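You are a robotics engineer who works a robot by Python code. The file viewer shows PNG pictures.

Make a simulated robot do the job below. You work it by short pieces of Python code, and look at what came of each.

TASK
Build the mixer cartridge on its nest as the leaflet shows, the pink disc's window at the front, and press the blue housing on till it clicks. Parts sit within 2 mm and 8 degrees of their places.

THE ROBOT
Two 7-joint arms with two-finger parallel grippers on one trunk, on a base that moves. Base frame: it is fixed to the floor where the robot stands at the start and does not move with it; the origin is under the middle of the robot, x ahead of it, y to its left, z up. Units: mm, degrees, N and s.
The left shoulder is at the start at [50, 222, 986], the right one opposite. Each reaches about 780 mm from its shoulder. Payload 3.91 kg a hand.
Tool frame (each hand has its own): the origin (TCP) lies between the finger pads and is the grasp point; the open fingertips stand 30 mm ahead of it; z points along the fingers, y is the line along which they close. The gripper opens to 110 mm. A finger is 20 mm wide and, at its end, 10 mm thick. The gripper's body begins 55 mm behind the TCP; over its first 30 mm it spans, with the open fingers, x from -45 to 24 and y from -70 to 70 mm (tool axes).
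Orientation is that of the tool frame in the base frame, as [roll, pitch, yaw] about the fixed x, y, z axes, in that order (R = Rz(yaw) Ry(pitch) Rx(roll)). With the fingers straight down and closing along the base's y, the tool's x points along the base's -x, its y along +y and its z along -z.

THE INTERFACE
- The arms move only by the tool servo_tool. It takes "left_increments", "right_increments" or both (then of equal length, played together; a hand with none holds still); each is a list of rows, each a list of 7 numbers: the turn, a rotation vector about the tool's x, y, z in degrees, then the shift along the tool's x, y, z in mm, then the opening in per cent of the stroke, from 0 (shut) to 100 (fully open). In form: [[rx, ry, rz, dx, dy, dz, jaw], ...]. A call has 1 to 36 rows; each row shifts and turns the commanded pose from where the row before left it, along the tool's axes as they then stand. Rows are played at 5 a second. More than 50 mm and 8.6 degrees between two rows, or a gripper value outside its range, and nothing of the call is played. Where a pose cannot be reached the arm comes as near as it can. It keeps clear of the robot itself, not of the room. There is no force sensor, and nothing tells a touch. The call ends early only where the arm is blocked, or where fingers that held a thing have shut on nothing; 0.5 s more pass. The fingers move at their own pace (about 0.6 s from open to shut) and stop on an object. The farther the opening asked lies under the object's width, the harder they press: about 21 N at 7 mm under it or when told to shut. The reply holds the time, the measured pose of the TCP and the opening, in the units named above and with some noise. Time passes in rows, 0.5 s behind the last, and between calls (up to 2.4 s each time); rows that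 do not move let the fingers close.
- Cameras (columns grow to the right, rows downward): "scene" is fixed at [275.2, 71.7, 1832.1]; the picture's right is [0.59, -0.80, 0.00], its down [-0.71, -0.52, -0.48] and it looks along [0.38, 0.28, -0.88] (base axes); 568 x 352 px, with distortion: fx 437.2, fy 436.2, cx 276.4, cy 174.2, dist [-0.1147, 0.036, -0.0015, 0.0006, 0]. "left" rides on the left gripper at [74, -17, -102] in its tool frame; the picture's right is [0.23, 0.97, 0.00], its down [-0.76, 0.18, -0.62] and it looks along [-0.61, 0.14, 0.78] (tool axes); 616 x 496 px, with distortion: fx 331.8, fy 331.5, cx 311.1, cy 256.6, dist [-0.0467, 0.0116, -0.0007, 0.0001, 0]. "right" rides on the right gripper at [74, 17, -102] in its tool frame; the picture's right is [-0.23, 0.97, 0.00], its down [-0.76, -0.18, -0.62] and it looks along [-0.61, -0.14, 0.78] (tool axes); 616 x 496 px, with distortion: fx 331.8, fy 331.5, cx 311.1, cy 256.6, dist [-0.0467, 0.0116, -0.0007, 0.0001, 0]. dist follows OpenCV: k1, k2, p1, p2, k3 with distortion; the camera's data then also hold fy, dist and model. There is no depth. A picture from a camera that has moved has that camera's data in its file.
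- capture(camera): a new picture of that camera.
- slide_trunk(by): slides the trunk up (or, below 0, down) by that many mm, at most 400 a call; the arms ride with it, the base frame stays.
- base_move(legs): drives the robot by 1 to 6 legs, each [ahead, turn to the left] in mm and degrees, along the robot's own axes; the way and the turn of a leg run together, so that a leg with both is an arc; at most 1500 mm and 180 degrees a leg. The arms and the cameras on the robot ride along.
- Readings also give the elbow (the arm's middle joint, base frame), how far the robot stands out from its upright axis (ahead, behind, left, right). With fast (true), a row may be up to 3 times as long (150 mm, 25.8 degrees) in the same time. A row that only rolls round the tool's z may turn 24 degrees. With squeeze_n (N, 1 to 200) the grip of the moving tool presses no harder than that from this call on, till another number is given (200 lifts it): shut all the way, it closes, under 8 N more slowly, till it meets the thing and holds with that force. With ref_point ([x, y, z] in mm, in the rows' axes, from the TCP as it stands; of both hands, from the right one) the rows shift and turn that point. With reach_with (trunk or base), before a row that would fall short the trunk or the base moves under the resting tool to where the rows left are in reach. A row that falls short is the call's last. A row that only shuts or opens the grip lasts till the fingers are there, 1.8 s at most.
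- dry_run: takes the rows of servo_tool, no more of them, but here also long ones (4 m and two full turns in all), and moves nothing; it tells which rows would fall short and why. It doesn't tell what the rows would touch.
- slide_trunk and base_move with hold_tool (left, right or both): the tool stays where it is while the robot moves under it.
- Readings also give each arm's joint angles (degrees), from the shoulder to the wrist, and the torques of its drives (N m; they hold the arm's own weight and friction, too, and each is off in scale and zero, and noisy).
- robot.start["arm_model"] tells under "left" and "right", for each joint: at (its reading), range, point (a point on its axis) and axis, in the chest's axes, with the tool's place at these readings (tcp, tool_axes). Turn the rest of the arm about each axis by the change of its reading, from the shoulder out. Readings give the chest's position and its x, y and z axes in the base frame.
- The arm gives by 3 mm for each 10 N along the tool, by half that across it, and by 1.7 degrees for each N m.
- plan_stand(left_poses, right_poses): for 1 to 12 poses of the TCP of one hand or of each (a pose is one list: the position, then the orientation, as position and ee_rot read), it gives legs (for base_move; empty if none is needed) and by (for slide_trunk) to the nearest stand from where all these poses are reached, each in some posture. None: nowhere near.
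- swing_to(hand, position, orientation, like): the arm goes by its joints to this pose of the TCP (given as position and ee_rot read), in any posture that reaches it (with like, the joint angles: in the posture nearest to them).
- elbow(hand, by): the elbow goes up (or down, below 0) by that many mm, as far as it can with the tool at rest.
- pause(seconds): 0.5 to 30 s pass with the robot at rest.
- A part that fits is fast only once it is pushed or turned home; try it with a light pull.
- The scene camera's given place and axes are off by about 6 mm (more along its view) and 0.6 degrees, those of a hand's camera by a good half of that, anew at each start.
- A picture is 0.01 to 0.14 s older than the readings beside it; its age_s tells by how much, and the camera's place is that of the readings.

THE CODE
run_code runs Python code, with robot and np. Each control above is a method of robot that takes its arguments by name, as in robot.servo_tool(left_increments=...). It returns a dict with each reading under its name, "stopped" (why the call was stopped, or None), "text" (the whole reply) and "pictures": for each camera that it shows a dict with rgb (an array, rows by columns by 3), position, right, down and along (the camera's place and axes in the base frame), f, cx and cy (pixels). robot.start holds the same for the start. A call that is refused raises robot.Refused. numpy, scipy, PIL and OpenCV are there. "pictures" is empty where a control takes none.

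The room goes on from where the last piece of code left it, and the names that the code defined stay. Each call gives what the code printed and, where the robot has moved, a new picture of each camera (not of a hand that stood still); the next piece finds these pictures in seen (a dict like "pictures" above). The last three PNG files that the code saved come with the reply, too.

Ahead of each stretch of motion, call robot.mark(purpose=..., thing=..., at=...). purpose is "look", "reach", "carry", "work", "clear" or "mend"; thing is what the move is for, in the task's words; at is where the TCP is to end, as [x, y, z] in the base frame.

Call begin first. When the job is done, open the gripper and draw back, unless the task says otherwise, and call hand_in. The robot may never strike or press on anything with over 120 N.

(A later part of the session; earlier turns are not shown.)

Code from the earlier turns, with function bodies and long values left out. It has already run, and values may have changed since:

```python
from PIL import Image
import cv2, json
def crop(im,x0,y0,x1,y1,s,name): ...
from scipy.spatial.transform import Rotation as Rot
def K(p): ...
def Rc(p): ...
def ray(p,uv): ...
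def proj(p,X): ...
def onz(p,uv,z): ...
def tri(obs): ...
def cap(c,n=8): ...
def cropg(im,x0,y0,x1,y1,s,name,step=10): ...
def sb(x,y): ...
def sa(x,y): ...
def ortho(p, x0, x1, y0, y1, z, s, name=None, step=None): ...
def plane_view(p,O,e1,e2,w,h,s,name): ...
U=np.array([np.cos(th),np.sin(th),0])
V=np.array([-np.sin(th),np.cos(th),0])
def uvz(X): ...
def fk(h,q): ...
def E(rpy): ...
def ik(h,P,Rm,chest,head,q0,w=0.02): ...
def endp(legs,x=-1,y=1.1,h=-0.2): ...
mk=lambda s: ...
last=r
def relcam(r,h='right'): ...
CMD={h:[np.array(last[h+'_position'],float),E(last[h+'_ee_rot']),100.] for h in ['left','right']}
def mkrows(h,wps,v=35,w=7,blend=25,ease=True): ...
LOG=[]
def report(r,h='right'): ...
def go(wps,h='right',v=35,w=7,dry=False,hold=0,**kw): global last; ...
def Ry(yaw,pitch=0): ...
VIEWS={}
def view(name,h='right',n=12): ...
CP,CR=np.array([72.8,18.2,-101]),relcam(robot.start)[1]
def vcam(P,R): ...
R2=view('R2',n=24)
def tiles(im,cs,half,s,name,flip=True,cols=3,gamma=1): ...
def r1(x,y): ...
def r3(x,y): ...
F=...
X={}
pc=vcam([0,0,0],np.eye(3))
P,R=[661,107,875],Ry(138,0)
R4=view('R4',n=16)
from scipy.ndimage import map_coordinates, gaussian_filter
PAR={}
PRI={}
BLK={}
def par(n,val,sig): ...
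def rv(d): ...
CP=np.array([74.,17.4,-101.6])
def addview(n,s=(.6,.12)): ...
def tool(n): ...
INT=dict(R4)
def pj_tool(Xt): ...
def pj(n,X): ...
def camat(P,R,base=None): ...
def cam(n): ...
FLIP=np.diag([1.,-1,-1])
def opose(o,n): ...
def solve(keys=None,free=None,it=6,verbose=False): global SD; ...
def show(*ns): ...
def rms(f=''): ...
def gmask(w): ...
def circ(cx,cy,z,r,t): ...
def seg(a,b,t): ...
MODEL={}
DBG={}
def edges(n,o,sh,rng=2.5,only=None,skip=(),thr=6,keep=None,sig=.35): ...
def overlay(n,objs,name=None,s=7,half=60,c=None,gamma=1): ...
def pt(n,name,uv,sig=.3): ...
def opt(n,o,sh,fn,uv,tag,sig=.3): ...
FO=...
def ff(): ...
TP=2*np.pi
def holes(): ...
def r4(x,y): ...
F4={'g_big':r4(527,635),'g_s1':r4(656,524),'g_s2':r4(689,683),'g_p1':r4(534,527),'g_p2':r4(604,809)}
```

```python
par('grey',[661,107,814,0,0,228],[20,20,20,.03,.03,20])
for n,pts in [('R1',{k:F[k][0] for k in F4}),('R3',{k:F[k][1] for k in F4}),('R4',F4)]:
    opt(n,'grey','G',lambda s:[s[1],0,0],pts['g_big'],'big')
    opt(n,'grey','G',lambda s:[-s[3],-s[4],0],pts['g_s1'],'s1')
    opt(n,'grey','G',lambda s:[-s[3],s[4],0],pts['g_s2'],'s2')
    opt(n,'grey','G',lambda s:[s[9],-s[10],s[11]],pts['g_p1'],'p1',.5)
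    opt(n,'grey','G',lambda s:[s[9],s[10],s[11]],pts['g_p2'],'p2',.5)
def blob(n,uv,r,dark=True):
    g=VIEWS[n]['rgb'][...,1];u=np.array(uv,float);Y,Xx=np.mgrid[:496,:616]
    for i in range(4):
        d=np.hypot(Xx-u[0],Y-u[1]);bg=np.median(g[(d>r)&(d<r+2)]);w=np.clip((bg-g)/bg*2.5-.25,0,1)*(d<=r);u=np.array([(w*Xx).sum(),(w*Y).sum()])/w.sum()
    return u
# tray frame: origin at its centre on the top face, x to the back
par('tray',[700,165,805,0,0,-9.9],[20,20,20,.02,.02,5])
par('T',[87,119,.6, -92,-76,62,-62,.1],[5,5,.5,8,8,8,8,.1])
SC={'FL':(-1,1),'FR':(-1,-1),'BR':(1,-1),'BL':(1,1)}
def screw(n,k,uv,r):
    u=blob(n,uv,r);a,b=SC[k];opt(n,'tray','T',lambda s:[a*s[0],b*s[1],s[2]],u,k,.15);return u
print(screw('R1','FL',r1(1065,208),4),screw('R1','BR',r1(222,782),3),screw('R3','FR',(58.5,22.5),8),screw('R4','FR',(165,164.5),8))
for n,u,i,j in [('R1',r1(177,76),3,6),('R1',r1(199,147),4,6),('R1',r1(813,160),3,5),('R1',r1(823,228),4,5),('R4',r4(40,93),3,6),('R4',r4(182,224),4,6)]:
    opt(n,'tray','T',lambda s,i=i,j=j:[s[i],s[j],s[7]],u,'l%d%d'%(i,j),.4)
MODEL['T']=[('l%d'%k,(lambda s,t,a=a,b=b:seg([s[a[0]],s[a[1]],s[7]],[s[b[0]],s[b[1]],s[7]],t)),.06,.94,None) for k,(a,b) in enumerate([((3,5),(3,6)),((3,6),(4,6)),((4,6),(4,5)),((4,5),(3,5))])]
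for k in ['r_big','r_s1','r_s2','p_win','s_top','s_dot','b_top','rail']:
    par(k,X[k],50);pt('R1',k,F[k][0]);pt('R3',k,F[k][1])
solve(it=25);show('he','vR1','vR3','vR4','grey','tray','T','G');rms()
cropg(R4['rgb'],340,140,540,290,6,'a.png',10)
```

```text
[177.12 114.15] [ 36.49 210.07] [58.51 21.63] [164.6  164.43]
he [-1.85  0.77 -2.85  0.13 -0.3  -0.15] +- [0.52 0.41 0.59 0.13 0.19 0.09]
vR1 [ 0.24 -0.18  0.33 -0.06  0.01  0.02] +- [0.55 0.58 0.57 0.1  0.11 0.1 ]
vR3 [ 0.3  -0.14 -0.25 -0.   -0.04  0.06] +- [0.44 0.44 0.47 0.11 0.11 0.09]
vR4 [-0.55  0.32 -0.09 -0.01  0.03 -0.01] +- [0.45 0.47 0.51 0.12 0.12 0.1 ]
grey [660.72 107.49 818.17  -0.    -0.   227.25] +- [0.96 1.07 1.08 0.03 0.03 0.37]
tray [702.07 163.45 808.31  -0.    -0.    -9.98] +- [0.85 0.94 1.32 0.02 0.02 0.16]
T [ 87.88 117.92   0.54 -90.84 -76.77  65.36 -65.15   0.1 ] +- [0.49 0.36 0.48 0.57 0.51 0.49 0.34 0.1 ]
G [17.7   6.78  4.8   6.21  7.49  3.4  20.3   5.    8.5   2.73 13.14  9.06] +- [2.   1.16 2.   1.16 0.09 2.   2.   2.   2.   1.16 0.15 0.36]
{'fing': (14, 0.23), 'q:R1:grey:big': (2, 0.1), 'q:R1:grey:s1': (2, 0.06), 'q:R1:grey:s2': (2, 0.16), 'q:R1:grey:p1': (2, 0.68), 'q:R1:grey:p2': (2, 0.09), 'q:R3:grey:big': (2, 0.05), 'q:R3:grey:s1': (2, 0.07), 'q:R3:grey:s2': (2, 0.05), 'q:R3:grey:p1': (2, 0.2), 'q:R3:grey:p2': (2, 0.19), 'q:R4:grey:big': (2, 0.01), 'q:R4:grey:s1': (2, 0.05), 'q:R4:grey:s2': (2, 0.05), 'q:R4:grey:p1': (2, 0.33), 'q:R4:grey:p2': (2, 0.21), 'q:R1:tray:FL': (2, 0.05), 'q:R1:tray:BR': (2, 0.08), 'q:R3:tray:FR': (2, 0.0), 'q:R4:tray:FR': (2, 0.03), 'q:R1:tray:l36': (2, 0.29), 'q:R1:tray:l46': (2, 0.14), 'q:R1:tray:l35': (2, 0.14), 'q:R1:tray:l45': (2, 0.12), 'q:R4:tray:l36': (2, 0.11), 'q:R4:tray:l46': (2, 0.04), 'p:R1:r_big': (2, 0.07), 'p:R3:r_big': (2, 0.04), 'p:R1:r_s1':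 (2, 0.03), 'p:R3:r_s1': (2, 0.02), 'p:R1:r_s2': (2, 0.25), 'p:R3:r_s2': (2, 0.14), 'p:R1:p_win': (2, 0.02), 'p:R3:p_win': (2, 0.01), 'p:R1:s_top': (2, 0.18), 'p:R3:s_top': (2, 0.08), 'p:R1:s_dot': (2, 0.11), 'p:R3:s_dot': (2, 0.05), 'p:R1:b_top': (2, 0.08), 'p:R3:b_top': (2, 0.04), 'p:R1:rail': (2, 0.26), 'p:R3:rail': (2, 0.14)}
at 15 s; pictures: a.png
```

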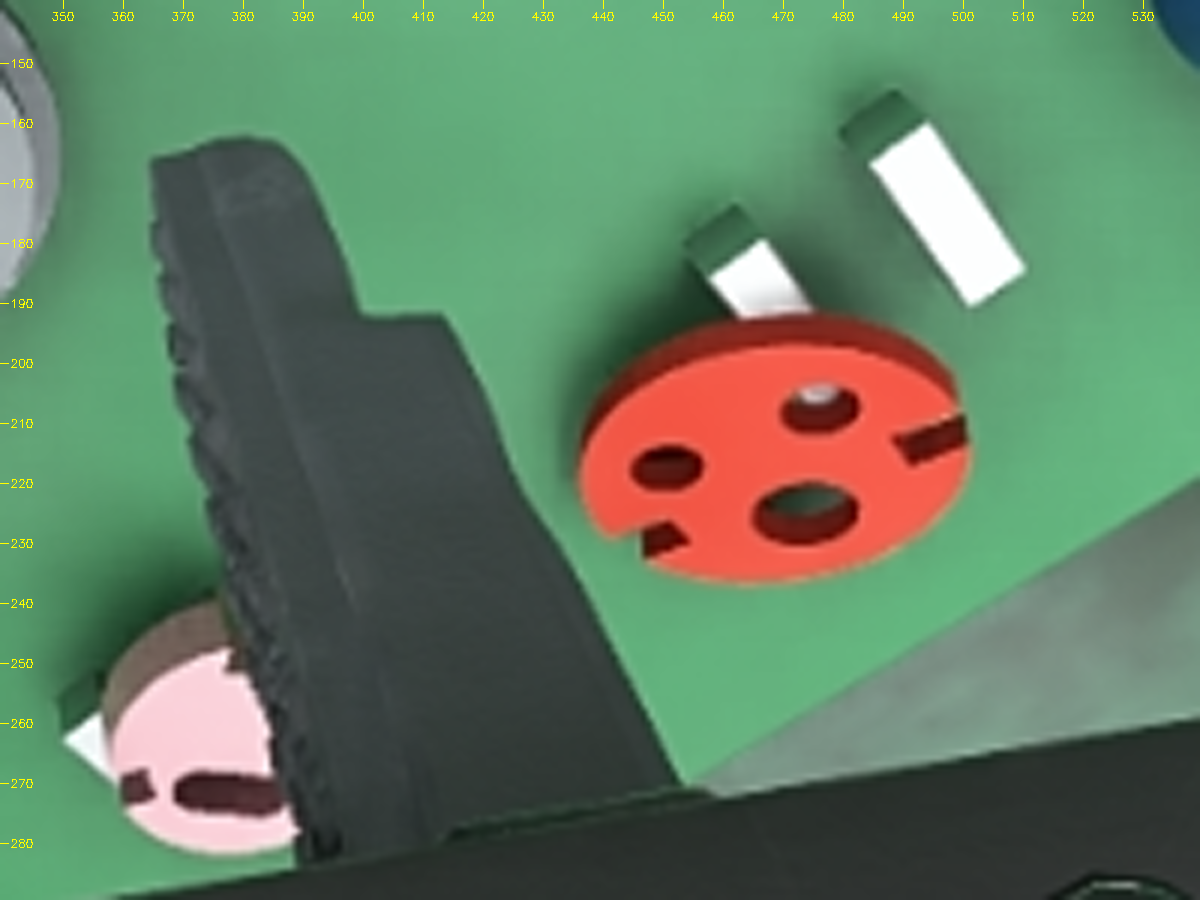

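```python
def r4b(x,y): return (340+x/6-.5,140+y/6-.5)
for k,u in {'r_big':(806,514),'r_s1':(667,468),'r_s2':(820,409),'p_win':(231,793),'rail':(948,216)}.items(): pt('R4',k,r4b(*u))
solve(it=10)
def pose_from_holes(b,s1,s2):
    m=(s1+s2)/2;x=(b-m)/np.linalg.norm(b-m);z=np.cross(x,s2-s1);z*=np.sign(z[2])/np.linalg.norm(z)
    ax=np.cross([0,0,1],z);t=np.degrees(np.arcsin(np.linalg.norm(ax)))*ax/np.linalg.norm(ax);x0=rv(t).T@x
    return np.r_[m+x*6,t[:2],np.degrees(np.arctan2(x0[1],x0[0]))]
par('red',pose_from_holes(PAR['r_big'],PAR['r_s1'],PAR['r_s2']),20)
# disc shape: R,bx,br,sx,sy,sr, thickness, notch x0,x1, notch inner y
def discmodel():
    def rim(a):
        return lambda s,t:circ(0,0,0,s[0],t)
    M=[('rimf',rim(0),-1.2,1.2,None),('rimb',rim(0),1.68,TP-1.68,None)]+holes()
    M+=[('botf',lambda s,t:circ(0,0,-s[6],s[0],t),-1.2,1.2,.75),('botb',lambda s,t:circ(0,0,-s[6],s[0],t),1.68,TP-1.68,.75)]
    for g in(1,-1):
        M+=[('na%d'%g,lambda s,t,g=g:seg([s[7],g*s[9],0],[s[7],g*s[0],0],t),.15,.85,None),('nb%d'%g,lambda s,t,g=g:seg([s[8],g*s[9],0],[s[8],g*(s[0]-.8),0],t),.15,.85,None),('nc%d'%g,lambda s,t,g=g:seg([s[7],g*s[9],0],[s[8],g*s[9],0],t),.15,.85,None)]
    return M
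par('D',[17.5,7,4.8,6,7.5,3.4,4,0,5,11],1.5);MODEL['D']=discmodel()
for rng in (3,2,1.5):
    for n in ['R3','R4']: edges(n,'grey','G',rng);edges(n,'red','D',rng)
    for n in ['R1','R3','R4']: edges(n,'tray','T',rng)
    solve(it=8)
show('he','bias','vR1','vR3','vR4','grey','tray','T','G','red','D');rms('e:')
Image.fromarray(np.vstack([np.hstack([overlay(n,[o],s=6,half=46) for n in ['R3','R4']]) for o in [('grey','G'),('red','D')]])).save('a.png')
```

```text
he [-1.87  0.61 -2.91  0.08 -0.29 -0.18] +- [0.43 0.35 0.57 0.11 0.14 0.08]
bias [0.14] +- [0.03]
vR1 [ 0.27 -0.23  0.41 -0.08  0.    0.01] +- [0.54 0.58 0.55 0.09 0.1  0.07]
vR3 [ 0.27 -0.18 -0.24  0.03 -0.05  0.05] +- [0.42 0.42 0.42 0.1  0.09 0.08]
vR4 [-0.54  0.41 -0.18 -0.    0.03  0.02] +- [0.44 0.45 0.47 0.1  0.09 0.08]
grey [661.25 108.02 818.08  -0.    -0.   227.17] +- [0.51 0.59 0.97 0.03 0.03 0.19]
tray [702.   163.61 808.43  -0.    -0.    -9.97] +- [0.62 0.62 0.98 0.02 0.02 0.11]
T [ 87.8  117.85   0.47 -90.71 -76.78  65.05 -65.06   0.11] +- [0.31 0.3  0.39 0.32 0.29 0.34 0.26 0.1 ]
G [17.6   7.44  4.94  5.52  7.48  3.44 20.35  6.11  6.1   3.47 13.15  8.89] +- [0.06 0.05 0.04 0.04 0.04 0.03 0.07 0.12 0.16 0.14 0.15 0.33]
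red [751.36 137.24 817.69  21.54   0.49  -9.87] +- [0.68 0.58 1.   0.25 0.27 0.26]
D [17.31  7.41  4.91  5.57  7.52  3.41  4.13  1.2   5.9  10.8 ] +- [0.08 0.09 0.05 0.07 0.06 0.05 0.08 0.13 0.14 0.1 ]
{'e:R3:grey:G': (223, 0.1), 'e:R3:red:D': (119, 0.12), 'e:R4:grey:G': (251, 0.12), 'e:R4:red:D': (134, 0.13), 'e:R1:tray:T': (102, 0.16), 'e:R3:tray:T': (1, 0.02), 'e:R4:tray:T': (144, 0.03)}
at 15 s; pictures: a.png
```

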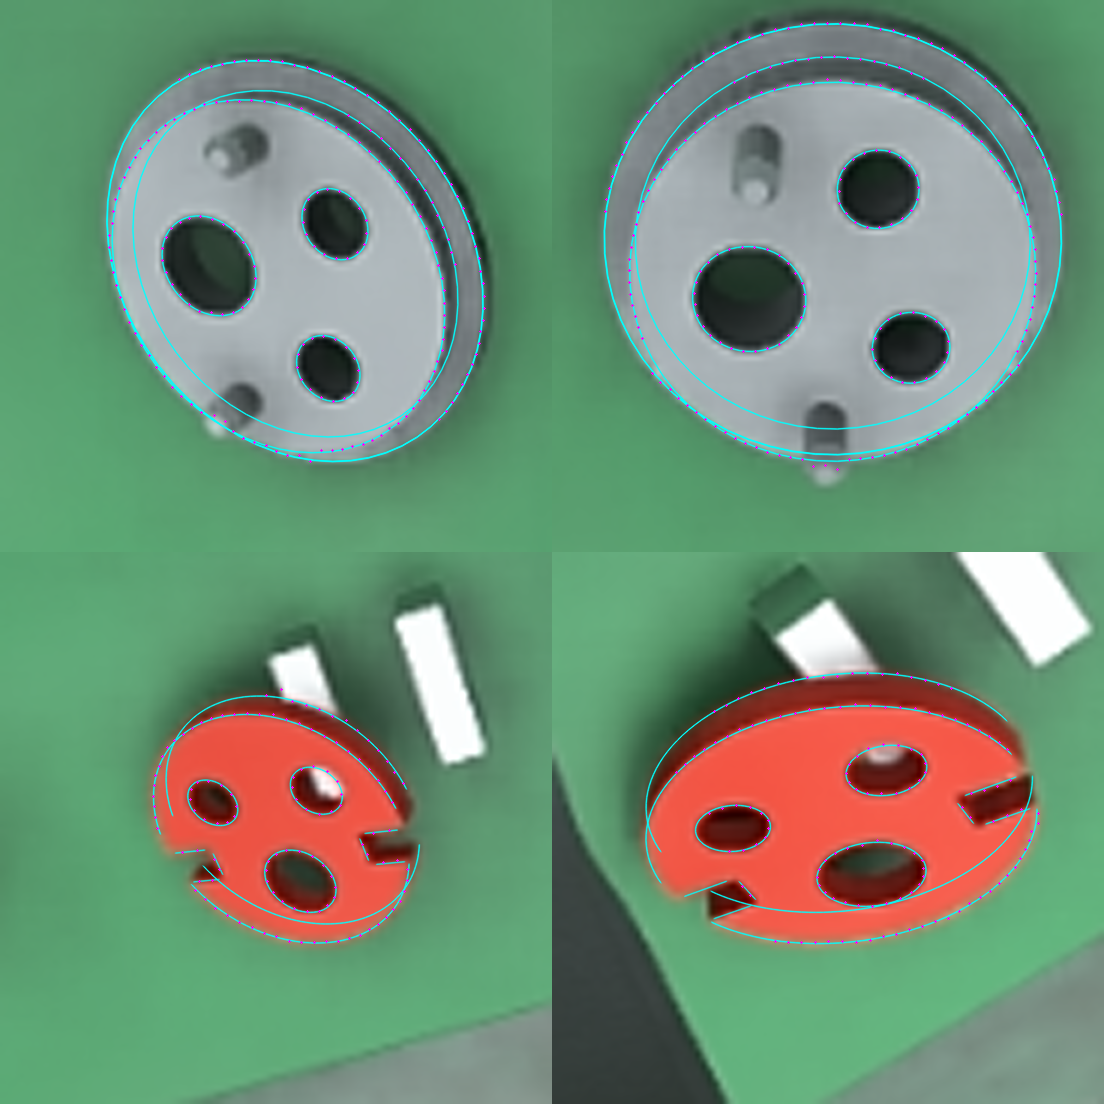

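```python
PAR['G'][8]=10;PRI['G'][0][8]=10;PRI['G'][1][8]=.5
def corr(n,P,R):
    """command that should bring the true tool pose to (P,R), judged from view n"""
    Pe,Re=tool(n);c=VIEWS[n]['cmd'];return np.array(P)+c[0]-Pe, c[1]@Re.T@R
P,R=corr('R4',np.r_[PAR['grey'][:2],843.0],Ry(137.2));print(P)
robot.mark(purpose='reach',thing='grey base',at=P.tolist())
go([(P,R,44)],v=14)
R5=view('R5');addview('R5')
def locate(n,objs,rngs=(5,3,1.5),free=None,**kw):
    for rng in rngs:
        for o,sh in objs: edges(n,o,sh,rng,**kw)
        solve([k for k in BLK if ':%s:'%n in k],free=free or ['v'+n],it=8)
locate('R5',[('grey','G'),('red','D'),('tray','T')])
for n in ['R3','R4']: edges(n,'grey','G',1.5)
solve();show('he','vR4','vR5','grey','tray','G');rms('e:R5');print(tool('R5')[0])
overlay('R5',[('grey','G')],'a.png',half=70);
```

```text
[661.84 107.61 842.93]
t 15.9 stopped None pos [662.1, 105.0, 844.0] rot [-179.8, -0.2, 137.1] w 44.1 
  meas-cmd [ 0.26 -2.61  1.07] [-0.05  0.34  0.07] 
  q [126.9, 78.9, -123.1, 100.6, -82.8, 92.2, -105.9] tq [10.05, -8.42, 6.01, 0.85, 0.0, -0.09, 0.14] chest [191.6, 452.3, 985.0]
he [-1.75  0.7  -2.83  0.11 -0.34 -0.16] +- [0.39 0.31 0.56 0.1  0.12 0.07]
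vR4 [-0.67  0.45 -0.4   0.01 -0.01 -0.01] +- [0.35 0.36 0.36 0.09 0.08 0.06]
vR5 [ 0.29 -0.17  0.47 -0.05  0.05  0.05] +- [0.36 0.37 0.38 0.09 0.08 0.06]
grey [661.23 107.99 817.69  -0.     0.   227.16] +- [0.42 0.49 0.85 0.03 0.03 0.15]
tray [702.09 163.5  807.96  -0.    -0.   -10.02] +- [0.51 0.53 0.87 0.02 0.02 0.1 ]
G [17.62  7.46  4.93  5.51  7.49  3.45 20.38  6.08 10.14  3.48 13.17  8.88] +- [0.05 0.04 0.03 0.03 0.03 0.03 0.06 0.08 0.13 0.14 0.15 0.32]
{'e:R5:grey:G': (281, 0.11), 'e:R5:red:D': (144, 0.12), 'e:R5:tray:T': (180, 0.03)}
[662.26 106.14 843.94]
at 16 s; pictures: scene, right, a.png
```

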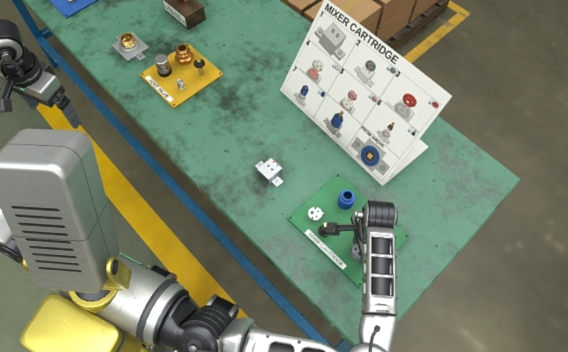

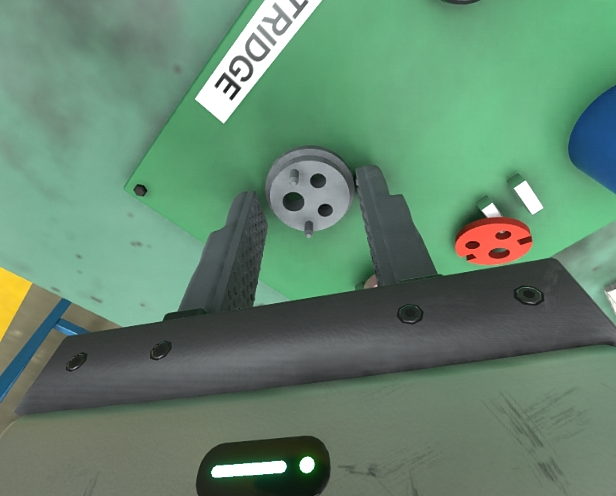

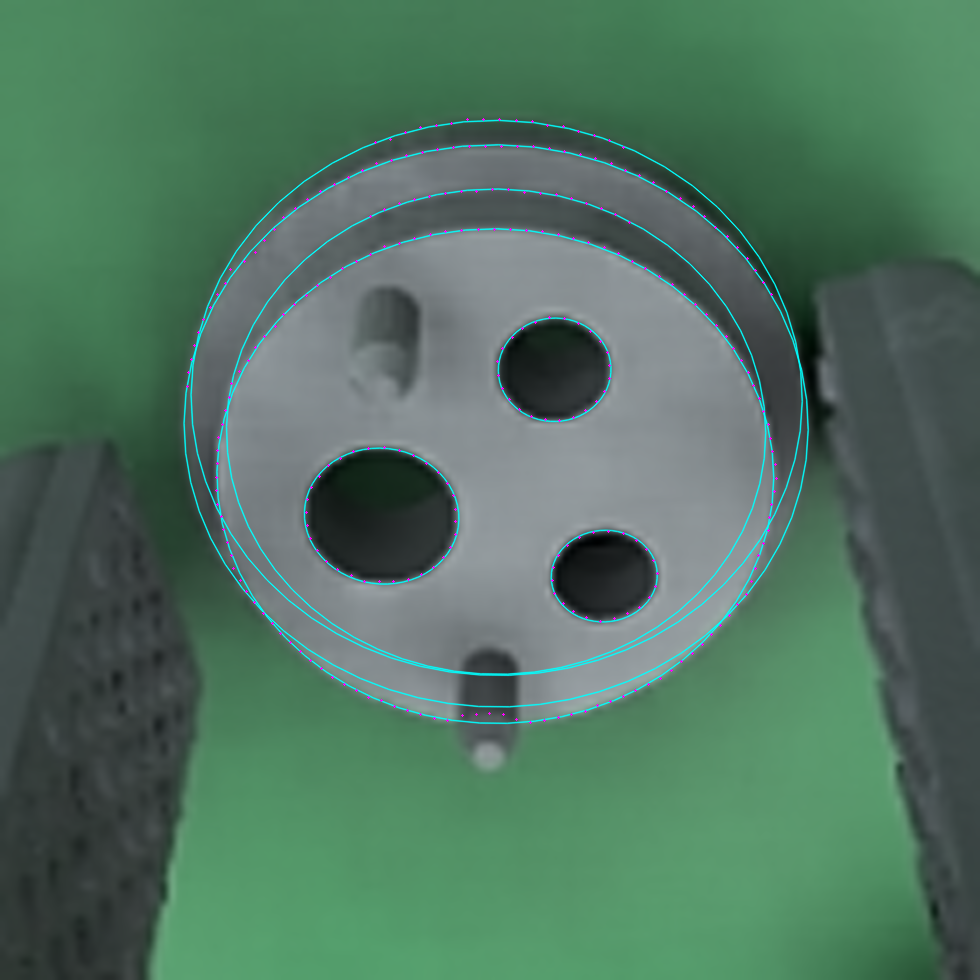

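```python
def play(rows,fin,h='right',**kw):
    global last
    r=robot.servo_tool(**{h+'_increments':rows},**kw);CMD[h]=fin;last=r;LOG.append((h,[np.copy(x) for x in fin],r));report(r,h)
    if r['stopped']: print(r['text'])
    return r
def grip(P,R,w,v=14,**kw):
    rows,fin=mkrows('right',[(P,R,None)],v=v);rows.append([0,0,0,0,0,0,w/1.1]);fin[2]=w/1.1
    return play(rows,fin,**kw)
P,R=corr('R5',np.r_[PAR['grey'][:2],842.7],Ry(137.2));print(P-CMD['right'][0])
grip(P,CMD['right'][1],0)
R6=view('R6');addview('R6')
locate('R6',[('red','D'),('tray','T')]);print(tool('R6')[0]-tool('R5')[0])
def toheld(o,n):
    P,R=opose(o,n);Pt,Rt=tool(n);return topar(FLIP@Rt.T@(P-Pt),FLIP@Rt.T@R)
def topar(P,R):
    ax=np.cross([0,0,1],R[:,2]);t=np.degrees(np.arcsin(np.linalg.norm(ax)))*ax/(np.linalg.norm(ax)+1e-12);x0=rv(t).T@R[:,0]
    return np.r_[P,t[:2],np.degrees(np.arctan2(x0[1],x0[0]))]
par('h_grey',toheld('grey','R6'),5);print(PAR['h_grey'])
locate('R6',[('h_grey','G')],free=['h_grey']);show('h_grey');rms('R6')
overlay('R6',[('h_grey','G')],'a.png',half=70);
```

```text
[-1.03  1.85 -1.24]
t 17.0 stopped None pos [661.7, 107.9, 843.8] rot [-179.9, 0.0, 137.2] w 34.0 
  meas-cmd [ 0.89 -1.56  2.1 ] [-0.12  0.13  0.17] 
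  q [126.7, 78.9, -123.0, 101.1, -82.9, 91.9, -105.4] tq [9.75, -9.83, 5.94, 0.46, 0.03, -0.03, 0.16] chest [191.5, 452.3, 985.0]
[-0.75  2.61 -1.19]
[ -0.32   0.73 -25.06  -0.04   0.02  90.04]
h_grey [  0.42  -0.09 -24.96  -0.19  -0.19  89.99] +- [0.07 0.03 0.14 0.26 0.2  0.2 ]
{'e:R6:red:D': (124, 0.15), 'e:R6:tray:T': (190, 0.01), 'e:R6:h_grey:G': (227, 0.1)}
at 17 s; pictures: scene, right, a.png
```

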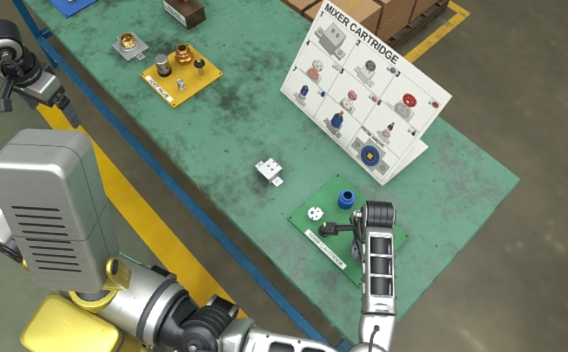

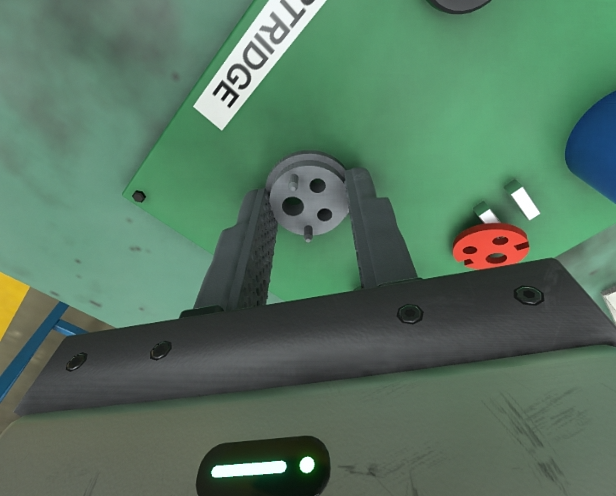

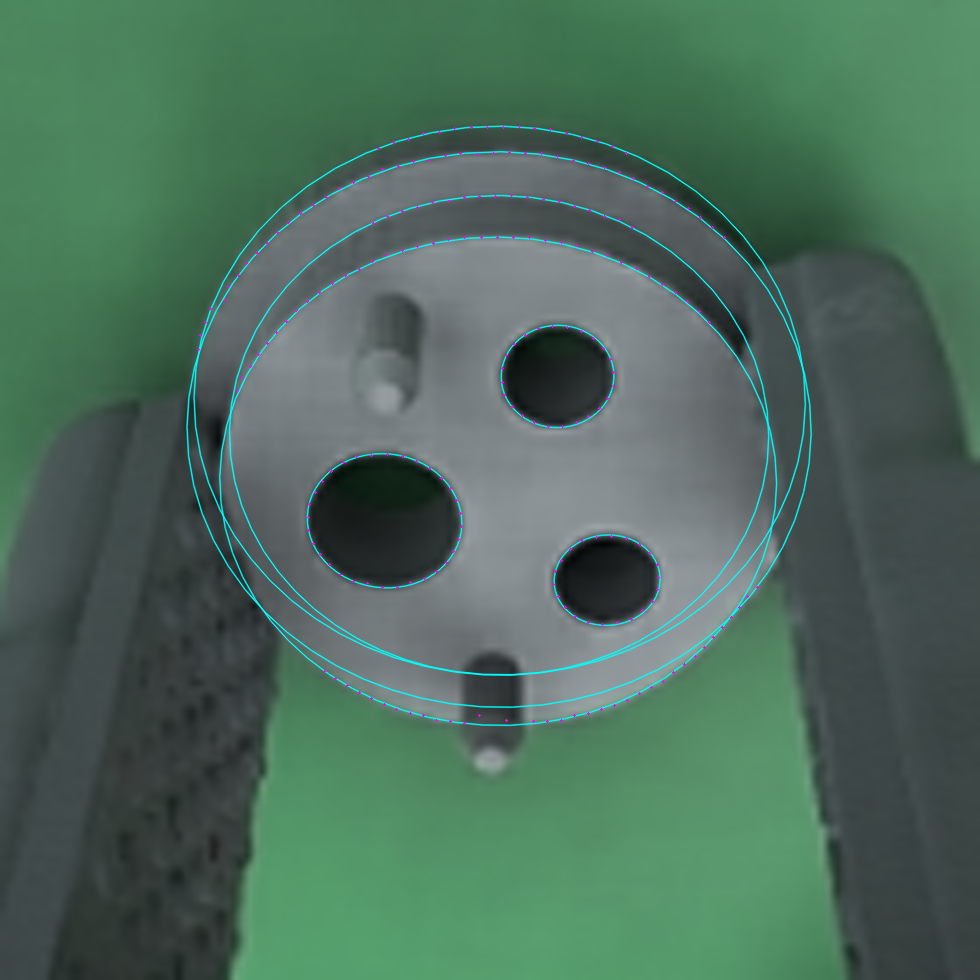

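```python
c1=cam('R1')
print(onz(c1,[(263,143.6),(294.3,147)],804))
for z in (830,835,840): print(z,onz(c1,[(261.5,151.3),(293.5,155.5),(289.5,190),(258.5,185.6)],z).tolist())
cn=onz(c1,[(261.5,151.3),(293.5,155.5),(289.5,190),(258.5,185.6)],834).mean(0);print(cn)
P0=CMD['right'][0].copy()
P=cn-28*V;P[2]=902
wps=[(P0+[0,0,25],None,None),(P0+[2,8,70],Ry(134),None),(P0+[8,40,88],Ry(127),None),(P+[-8,-45,25],Ry(86),None),(P,Ry(80),None)]
go(wps,dry=True)
robot.mark(purpose='carry',thing='grey base',at=P.tolist())
go(wps,v=30)
N1=view('N1',n=16);addview('N1')
cropg(N1['rgb'],200,20,400,220,6,'a.png',10)
```

```text
[[679.65 399.35 804.  ]
 [685.71 441.28 804.  ]]
830 [[680.2748659089925, 400.3421993796254, 830.0], [687.2250656210763, 441.20601527741445, 830.0], [736.730355706527, 432.56257886735085, 830.0], [728.6567746794235, 390.3194933227715, 830.0]]
835 [[678.3530989575336, 401.17068041960016, 835.0], [685.2197309170147, 441.5431583128992, 835.0], [734.1297797136165, 433.0036487805476, 835.0], [726.1532737418838, 391.2684852911892, 835.0]]
840 [[676.4313320060746, 401.9991614595749, 840.0], [683.2143962129531, 441.8803013483839, 840.0], [731.529203720706, 433.4447186937444, 840.0], [723.6497728043444, 392.21747725960694, 840.0]]
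[706.42 416.62 834.  ]
12 every row is in reach
t 20.1 stopped None pos [700.9, 388.0, 903.5] rot [179.9, 0.0, 80.2] w 34.0 
  meas-cmd [-0.7  -1.04  1.5 ] [-0.02 -0.1   0.2 ] 
  q [122.2, 31.1, -117.7, 86.5, -62.0, 83.1, -21.8] tq [17.3, -1.54, 5.48, -0.86, -0.04, -0.15, 0.16] chest [191.2, 452.0, 985.2]
at 20 s; pictures: scene, right, a.png
```

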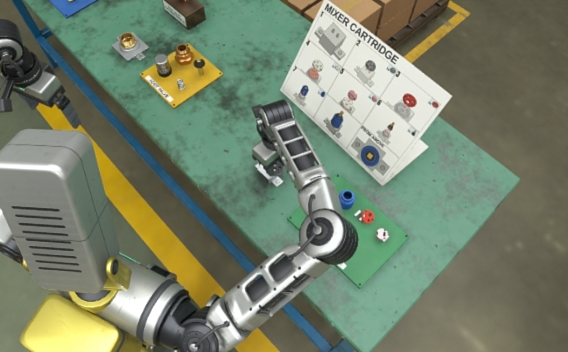

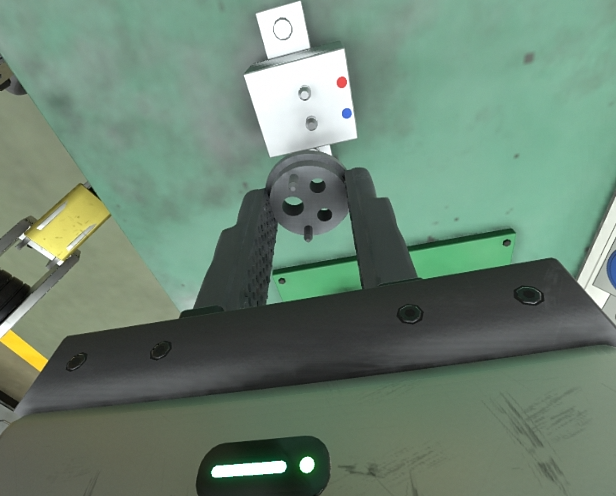

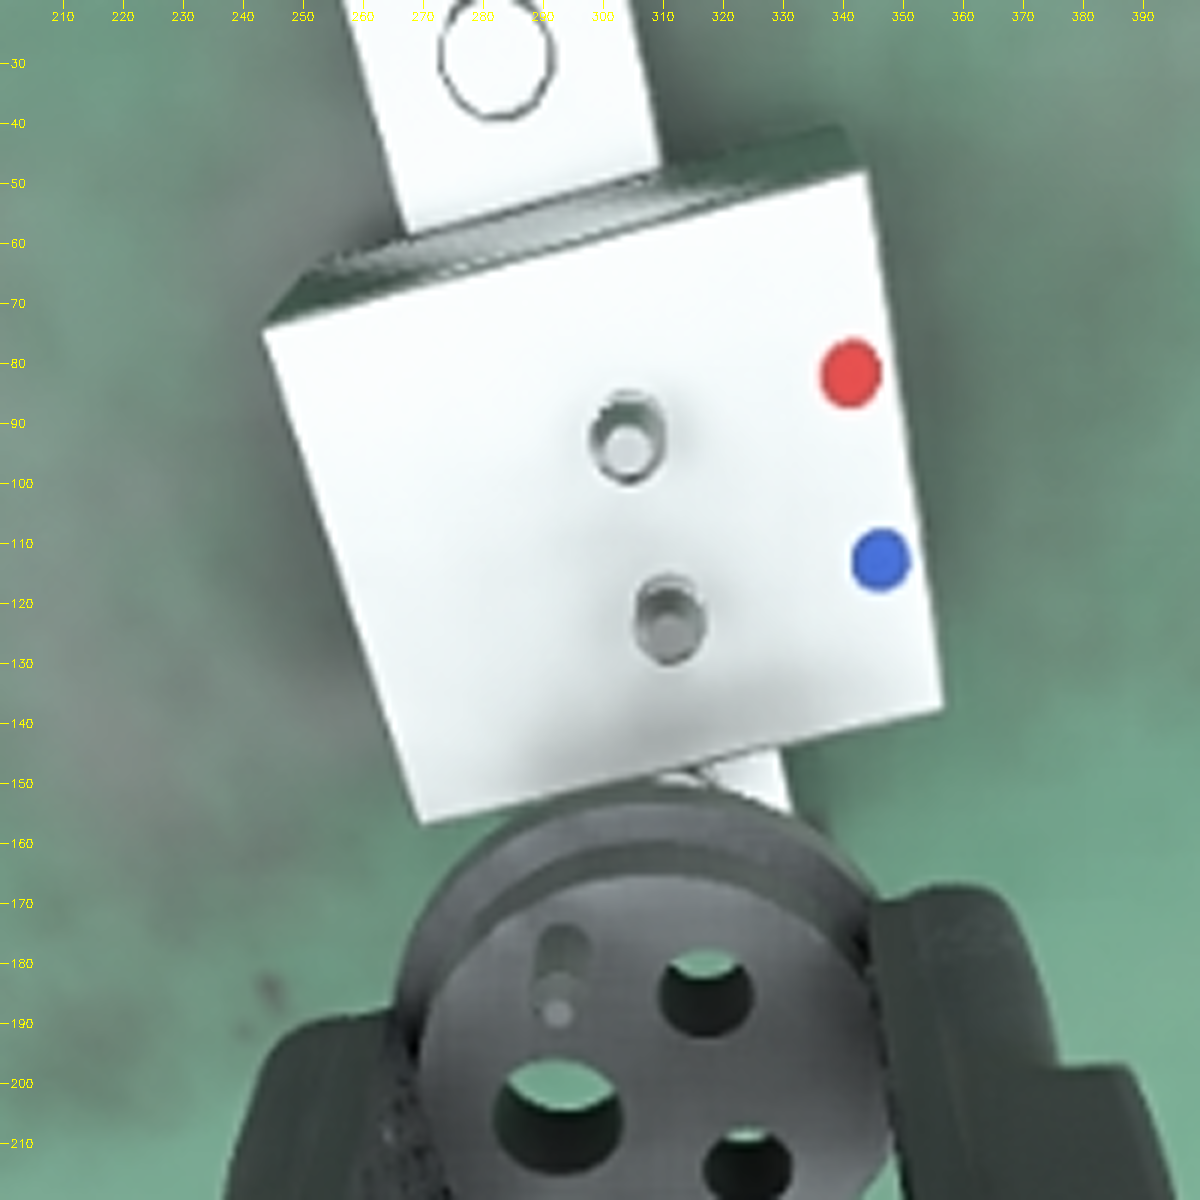

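```python
def n1(x,y): return (200+x/6-.5,20+y/6-.5)
par('nest',[706,416.6,834,0,0,170],[10,10,10,.02,.02,5])
# a,b,h, ear half, ear end, ear depth, dot x, dot y, dot r, pin x, pin y, pin h, tip r
par('N',[25,21,30,12,44,25,21.5,7.5,2.6,5.5,7.5,7,2],[2,2,3,2,3,3,2,1,1,.5,.1,2,1])
def cor(i,j): return lambda s:[i*s[0],j*s[1],0]
for n,us in [('N1',[n1(262,331),n1(422,825),n1(945,707),n1(866,170)]),('R1',[(293.5,155.5),None,(258.5,185.6),(289.5,190)])]:
    for (i,j),u in zip([(1,-1),(1,1),(-1,1),(-1,-1)],us):
        if u: opt(n,'nest','N',cor(i,j),u,'c%d%d'%(i,j),.5)
for n,a,b in [('N1',n1(851,373),n1(881,560)),('R1',(279.6,186.3),(268.7,185))]:
    opt(n,'nest','N',lambda s:[-s[6],-s[7],0.1],a,'rd',.2);opt(n,'nest','N',lambda s:[-s[6],s[7],0.1],b,'bd',.2)
opt('N1','nest','N',lambda s:[-s[9],-s[10],s[11]],n1(628,450),'p1');opt('N1','nest','N',lambda s:[-s[9],s[10],s[11]],n1(671,637),'p2')
opt('N1','nest','N',lambda s:[-s[0],-s[1],-s[2]],n1(838,122),'b1',.7);opt('R1','nest','N',lambda s:[s[0],s[1],-s[2]],(263,143.6),'b2',.7)
opt('N1','nest','N',lambda s:[s[3],-s[1],-s[5]],n1(410,235),'e1',.5);opt('N1','nest','N',lambda s:[-s[3],-s[1],-s[5]],n1(662,166),'e2',.5)
opt('N1','nest','N',lambda s:[s[3],-s[4],-s[5]],(255.5,13.5),'e3',.7)
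opt('R1','nest','N',lambda s:[s[3],s[4],-s[5]],(245.5,149.8),'e4',.7);opt('R1','nest','N',lambda s:[-s[3],-s[4],-s[5]],(307.3,173.7),'e5',.7)
print(screw('N1','FL',(282,281),5.5),screw('N1','BL',(507,242.5),6))
solve(it=15)
cs=[(1,-1),(1,1),(-1,1),(-1,-1)]
MODEL['N']=[('t%d'%k,(lambda s,t,a=cs[k],b=cs[(k+1)%4]:seg([a[0]*s[0],a[1]*s[1],0],[b[0]*s[0],b[1]*s[1],0],t)),.05,.95,None) for k in range(4)]
for g in (1,-1):
    MODEL['N']+=[('dot%d'%g,lambda s,t,g=g:circ(-s[6],g*s[7],.1,s[8],t),0,TP,None),('pin%d'%g,lambda s,t,g=g:circ(-s[9],g*s[10],s[11],s[12],t),0,TP,None),
      ('ear%d'%g,lambda s,t,g=g:seg([s[3],g*s[1],-s[5]],[s[3],g*s[4],-s[5]],t),.15,.93,None),('ear%d'%g,lambda s,t,g=g:seg([-s[3],g*s[1],-s[5]],[-s[3],g*s[4],-s[5]],t),.15,.93,None),('ear%d'%g,lambda s,t,g=g:seg([s[3],g*s[4],-s[5]],[-s[3],g*s[4],-s[5]],t),.07,.93,None)]
for rng in(3,1.5):
    edges('N1','nest','N',rng,skip=['ear1']);edges('R1','nest','N',rng,skip=['pin1','pin-1']);edges('N1','h_grey','G',rng);solve()
show('he','bias','vR1','vN1','nest','N','tray','h_grey');rms(':N1')
overlay('N1',[('nest','N'),('h_grey','G')],'a.png',s=5,half=120,c=(305,122));
```

```text
[281.54 280.43] [506.34 242.26]
he [-1.86  0.84 -2.79  0.15 -0.31 -0.13] +- [0.34 0.25 0.52 0.08 0.1  0.07]
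bias [0.1] +- [0.02]
vR1 [ 0.11  0.04  0.31 -0.02 -0.03 -0.02] +- [0.51 0.49 0.49 0.08 0.09 0.06]
vN1 [-0.07 -0.13 -0.01  0.09  0.03  0.03] +- [0.45 0.37 0.36 0.1  0.1  0.08]
nest [708.9  415.68 829.41  -0.     0.   169.93] +- [0.42 0.37 0.77 0.02 0.02 0.1 ]
N [24.97 21.29 29.98 14.22 43.31 24.89 21.45  7.49  2.59  3.06  7.54  8.01
  1.82] +- [0.08 0.07 1.86 0.08 0.13 0.32 0.07 0.04 0.03 0.06 0.05 0.23 0.04]
tray [702.16 163.34 807.77  -0.    -0.   -10.06] +- [0.34 0.43 0.7  0.02 0.02 0.08]
h_grey [  0.4   -0.12 -24.95  -0.08  -0.41  89.9 ] +- [0.3  0.09 0.63 0.2  0.19 0.16]
{'q:N1:nest:c1-1': (2, 1.56), 'q:N1:nest:c11': (2, 1.68), 'q:N1:nest:c-11': (2, 0.1), 'q:N1:nest:c-1-1': (2, 0.47), 'q:N1:nest:rd': (2, 0.15), 'q:N1:nest:bd': (2, 0.07), 'q:N1:nest:p1': (2, 0.16), 'q:N1:nest:p2': (2, 0.19), 'q:N1:nest:b1': (2, 1.22), 'q:N1:nest:e1': (2, 2.11), 'q:N1:nest:e2': (2, 7.73), 'q:N1:nest:e3': (2, 0.51), 'q:N1:tray:FL': (2, 0.03), 'q:N1:tray:BL': (2, 0.03), 'e:N1:nest:N': (256, 0.12), 'e:N1:h_grey:G': (222, 0.12)}
at 20 s; pictures: a.png
```

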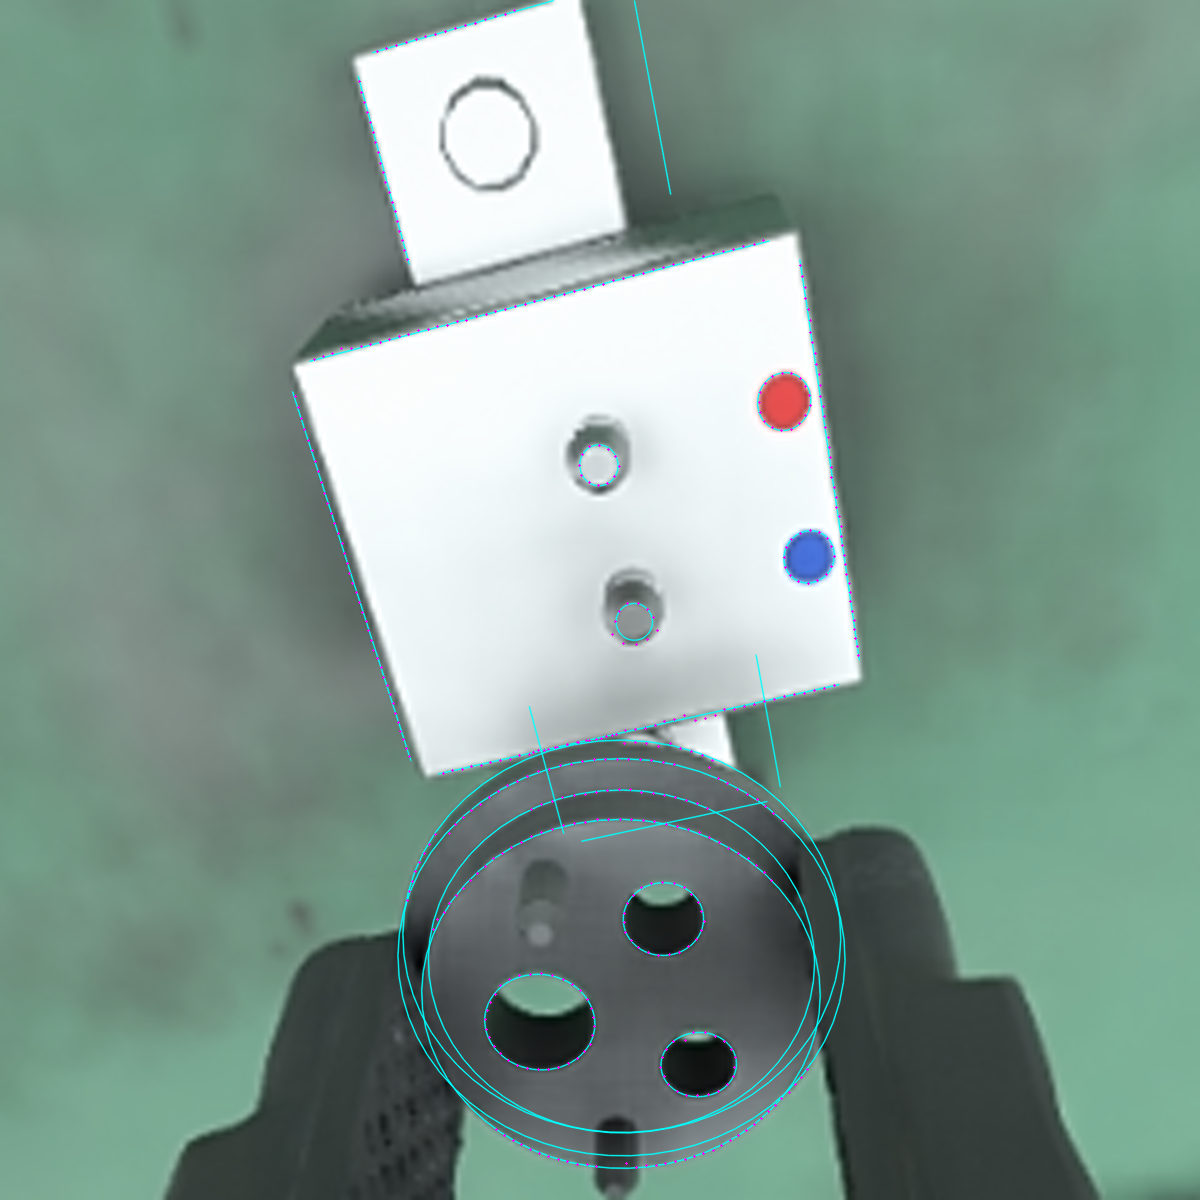

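```python
for k in [k for k in BLK if ':nest:' in k]: del BLK[k]
c=PAR['nest'].copy();c[:3]+=-U*2.4
par('nest',c,[10,10,10,.02,.02,5])
par('N',[21.4,21.3,26,11,43.3,22,23.9,7.5,2.6,5.5,7.5,8,1.8,27.3,0],[2,2,4,2,3,4,2,1,1,.01,.05,2,1,2,1])
def cor(i,j): return lambda s:[s[0] if i>0 else -s[13],j*s[1],0]
for n,us in [('N1',[n1(262,331),n1(422,825),n1(945,707),n1(866,170)]),('R1',[(293.5,155.5),None,(258.5,185.6),(289.5,190)])]:
    for (i,j),u in zip(cs,us):
        if u: opt(n,'nest','N',cor(i,j),u,'c%d%d'%(i,j),.5)
opt('N1','nest','N',lambda s:[-s[9],-s[10],s[11]],n1(628,450),'p1');opt('N1','nest','N',lambda s:[-s[9],s[10],s[11]],n1(671,637),'p2')
opt('N1','nest','N',lambda s:[-s[13],-s[1],-s[2]],n1(838,122),'b1',.7);opt('R1','nest','N',lambda s:[s[0],s[1],-s[2]],(263,143.6),'b2',.7)
opt('N1','nest','N',lambda s:[s[14]+s[3],-s[1],-s[5]],n1(410,235),'e1',.5);opt('N1','nest','N',lambda s:[s[14]-s[3],-s[1],-s[5]],n1(662,166),'e2',.5)
MODEL['N']=[('t%d'%k,(lambda s,t,a=cor(*cs[k]),b=cor(*cs[(k+1)%4]):seg(a(s),b(s),t)),.05,.95,None) for k in range(4)]
for g in (1,-1):
    MODEL['N']+=[('dot%d'%g,lambda s,t,g=g:circ(-s[6],g*s[7],.1,s[8],t),0,TP,None),('pin%d'%g,lambda s,t,g=g:circ(-s[9],g*s[10],s[11],s[12],t),0,TP,None),
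      ('ear%d'%g,lambda s,t,g=g:seg([s[14]+s[3],g*s[1],-s[5]],[s[14]+s[3],g*s[4],-s[5]],t),.15,.93,None),('ear%d'%g,lambda s,t,g=g:seg([s[14]-s[3],g*s[1],-s[5]],[s[14]-s[3],g*s[4],-s[5]],t),.15,.93,None),('ear%d'%g,lambda s,t,g=g:seg([s[14]+s[3],g*s[4],-s[5]],[s[14]-s[3],g*s[4],-s[5]],t),.07,.93,None)]
solve()
for rng in(2.5,1.5):
    edges('N1','nest','N',rng,skip=['ear1','pin1'],thr=15);edges('R1','nest','N',rng,skip=['pin1','pin-1'],thr=25);solve()
show('he','bias','vR1','vN1','nest','N','tray','h_grey');rms(':N1')
overlay('N1',[('nest','N'),('h_grey','G')],'a.png',s=5,half=120,c=(305,122));
```

```text
he [-1.89  0.91 -2.8   0.18 -0.3  -0.13] +- [0.34 0.25 0.52 0.08 0.1  0.07]
bias [0.11] +- [0.02]
vR1 [ 0.22  0.04  0.03 -0.03  0.01  0.  ] +- [0.51 0.49 0.49 0.08 0.09 0.06]
vN1 [0.04 0.02 0.21 0.06 0.06 0.01] +- [0.45 0.37 0.36 0.1  0.1  0.08]
nest [706.33 415.9  828.12  -0.     0.   169.95] +- [0.43 0.37 0.77 0.02 0.02 0.1 ]
N [21.71 21.47 29.37 11.93 43.66 28.69 24.11  7.54  2.61  5.5   7.52  7.72
  1.79 27.67  0.47] +- [0.11 0.07 1.94 0.05 0.15 0.35 0.1  0.05 0.03 0.01 0.04 0.29 0.05 0.1
 0.09]
tray [702.14 163.25 807.87  -0.    -0.   -10.05] +- [0.34 0.43 0.7  0.02 0.02 0.08]
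h_grey [  0.41  -0.13 -24.93  -0.05  -0.43  89.9 ] +- [0.3  0.09 0.63 0.2  0.19 0.16]
{'q:N1:tray:FL': (2, 0.01), 'q:N1:tray:BL': (2, 0.04), 'e:N1:h_grey:G': (222, 0.13), 'q:N1:nest:c1-1': (2, 0.19), 'q:N1:nest:c11': (2, 0.27), 'q:N1:nest:c-11': (2, 0.04), 'q:N1:nest:c-1-1': (2, 0.46), 'q:N1:nest:p1': (2, 0.12), 'q:N1:nest:p2': (2, 0.18), 'q:N1:nest:b1': (2, 1.43), 'q:N1:nest:e1': (2, 1.39), 'q:N1:nest:e2': (2, 1.72), 'e:N1:nest:N': (263, 0.14)}
at 20 s; pictures: a.png
```

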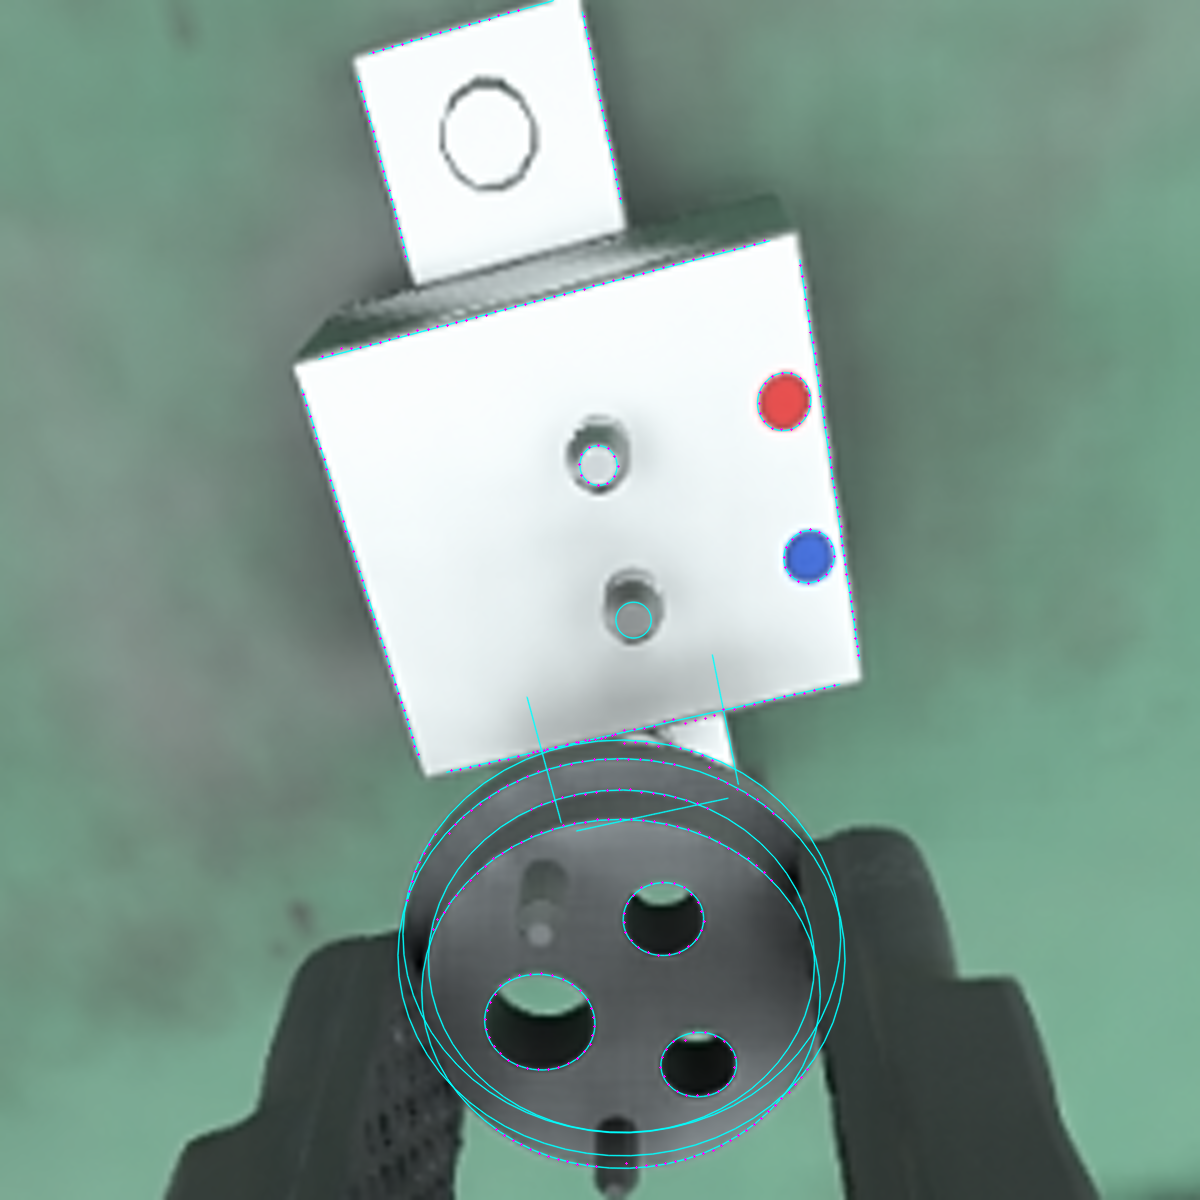

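```python
def toolfor(h,P,R):
    """tool pose that puts held object h at world pose P,R"""
    a=PAR[h];Ro=FLIP@rv([a[3],a[4],0])@rv([0,0,a[5]]);Rt=R@Ro.T;return np.array(P)-Rt@FLIP@a[:3],Rt
def level(h):
    PAR[h][3:5]=0
Pn,Rn=opose('nest',None);level('h_grey')
P,R=corr('N1',*toolfor('h_grey',Pn+[0,0,10+12],Rn));print(P)
robot.mark(purpose='carry',thing='grey base',at=P.tolist())
go([(P+[0,0,6],R,None),(P,R,None)],v=14,hold=1)
N2=view('N2',n=16);addview('N2')
cropg(N2['rgb'],220,70,400,260,6,'a.png',10)
```

```text
[706.45 416.01 874.09]
t 21.6 stopped None pos [706.2, 415.3, 873.5] rot [179.9, 0.0, 80.3] w 34.0 
  meas-cmd [-0.25 -0.71 -0.59] [ 0.04 -0.09  0.36] 
  q [119.0, 26.3, -119.3, 84.2, -62.2, 78.8, -20.5] tq [18.36, -1.04, 5.06, -1.09, 0.03, -0.05, 0.17] chest [191.2, 452.8, 985.3]
at 22 s; pictures: scene, right, a.png
```

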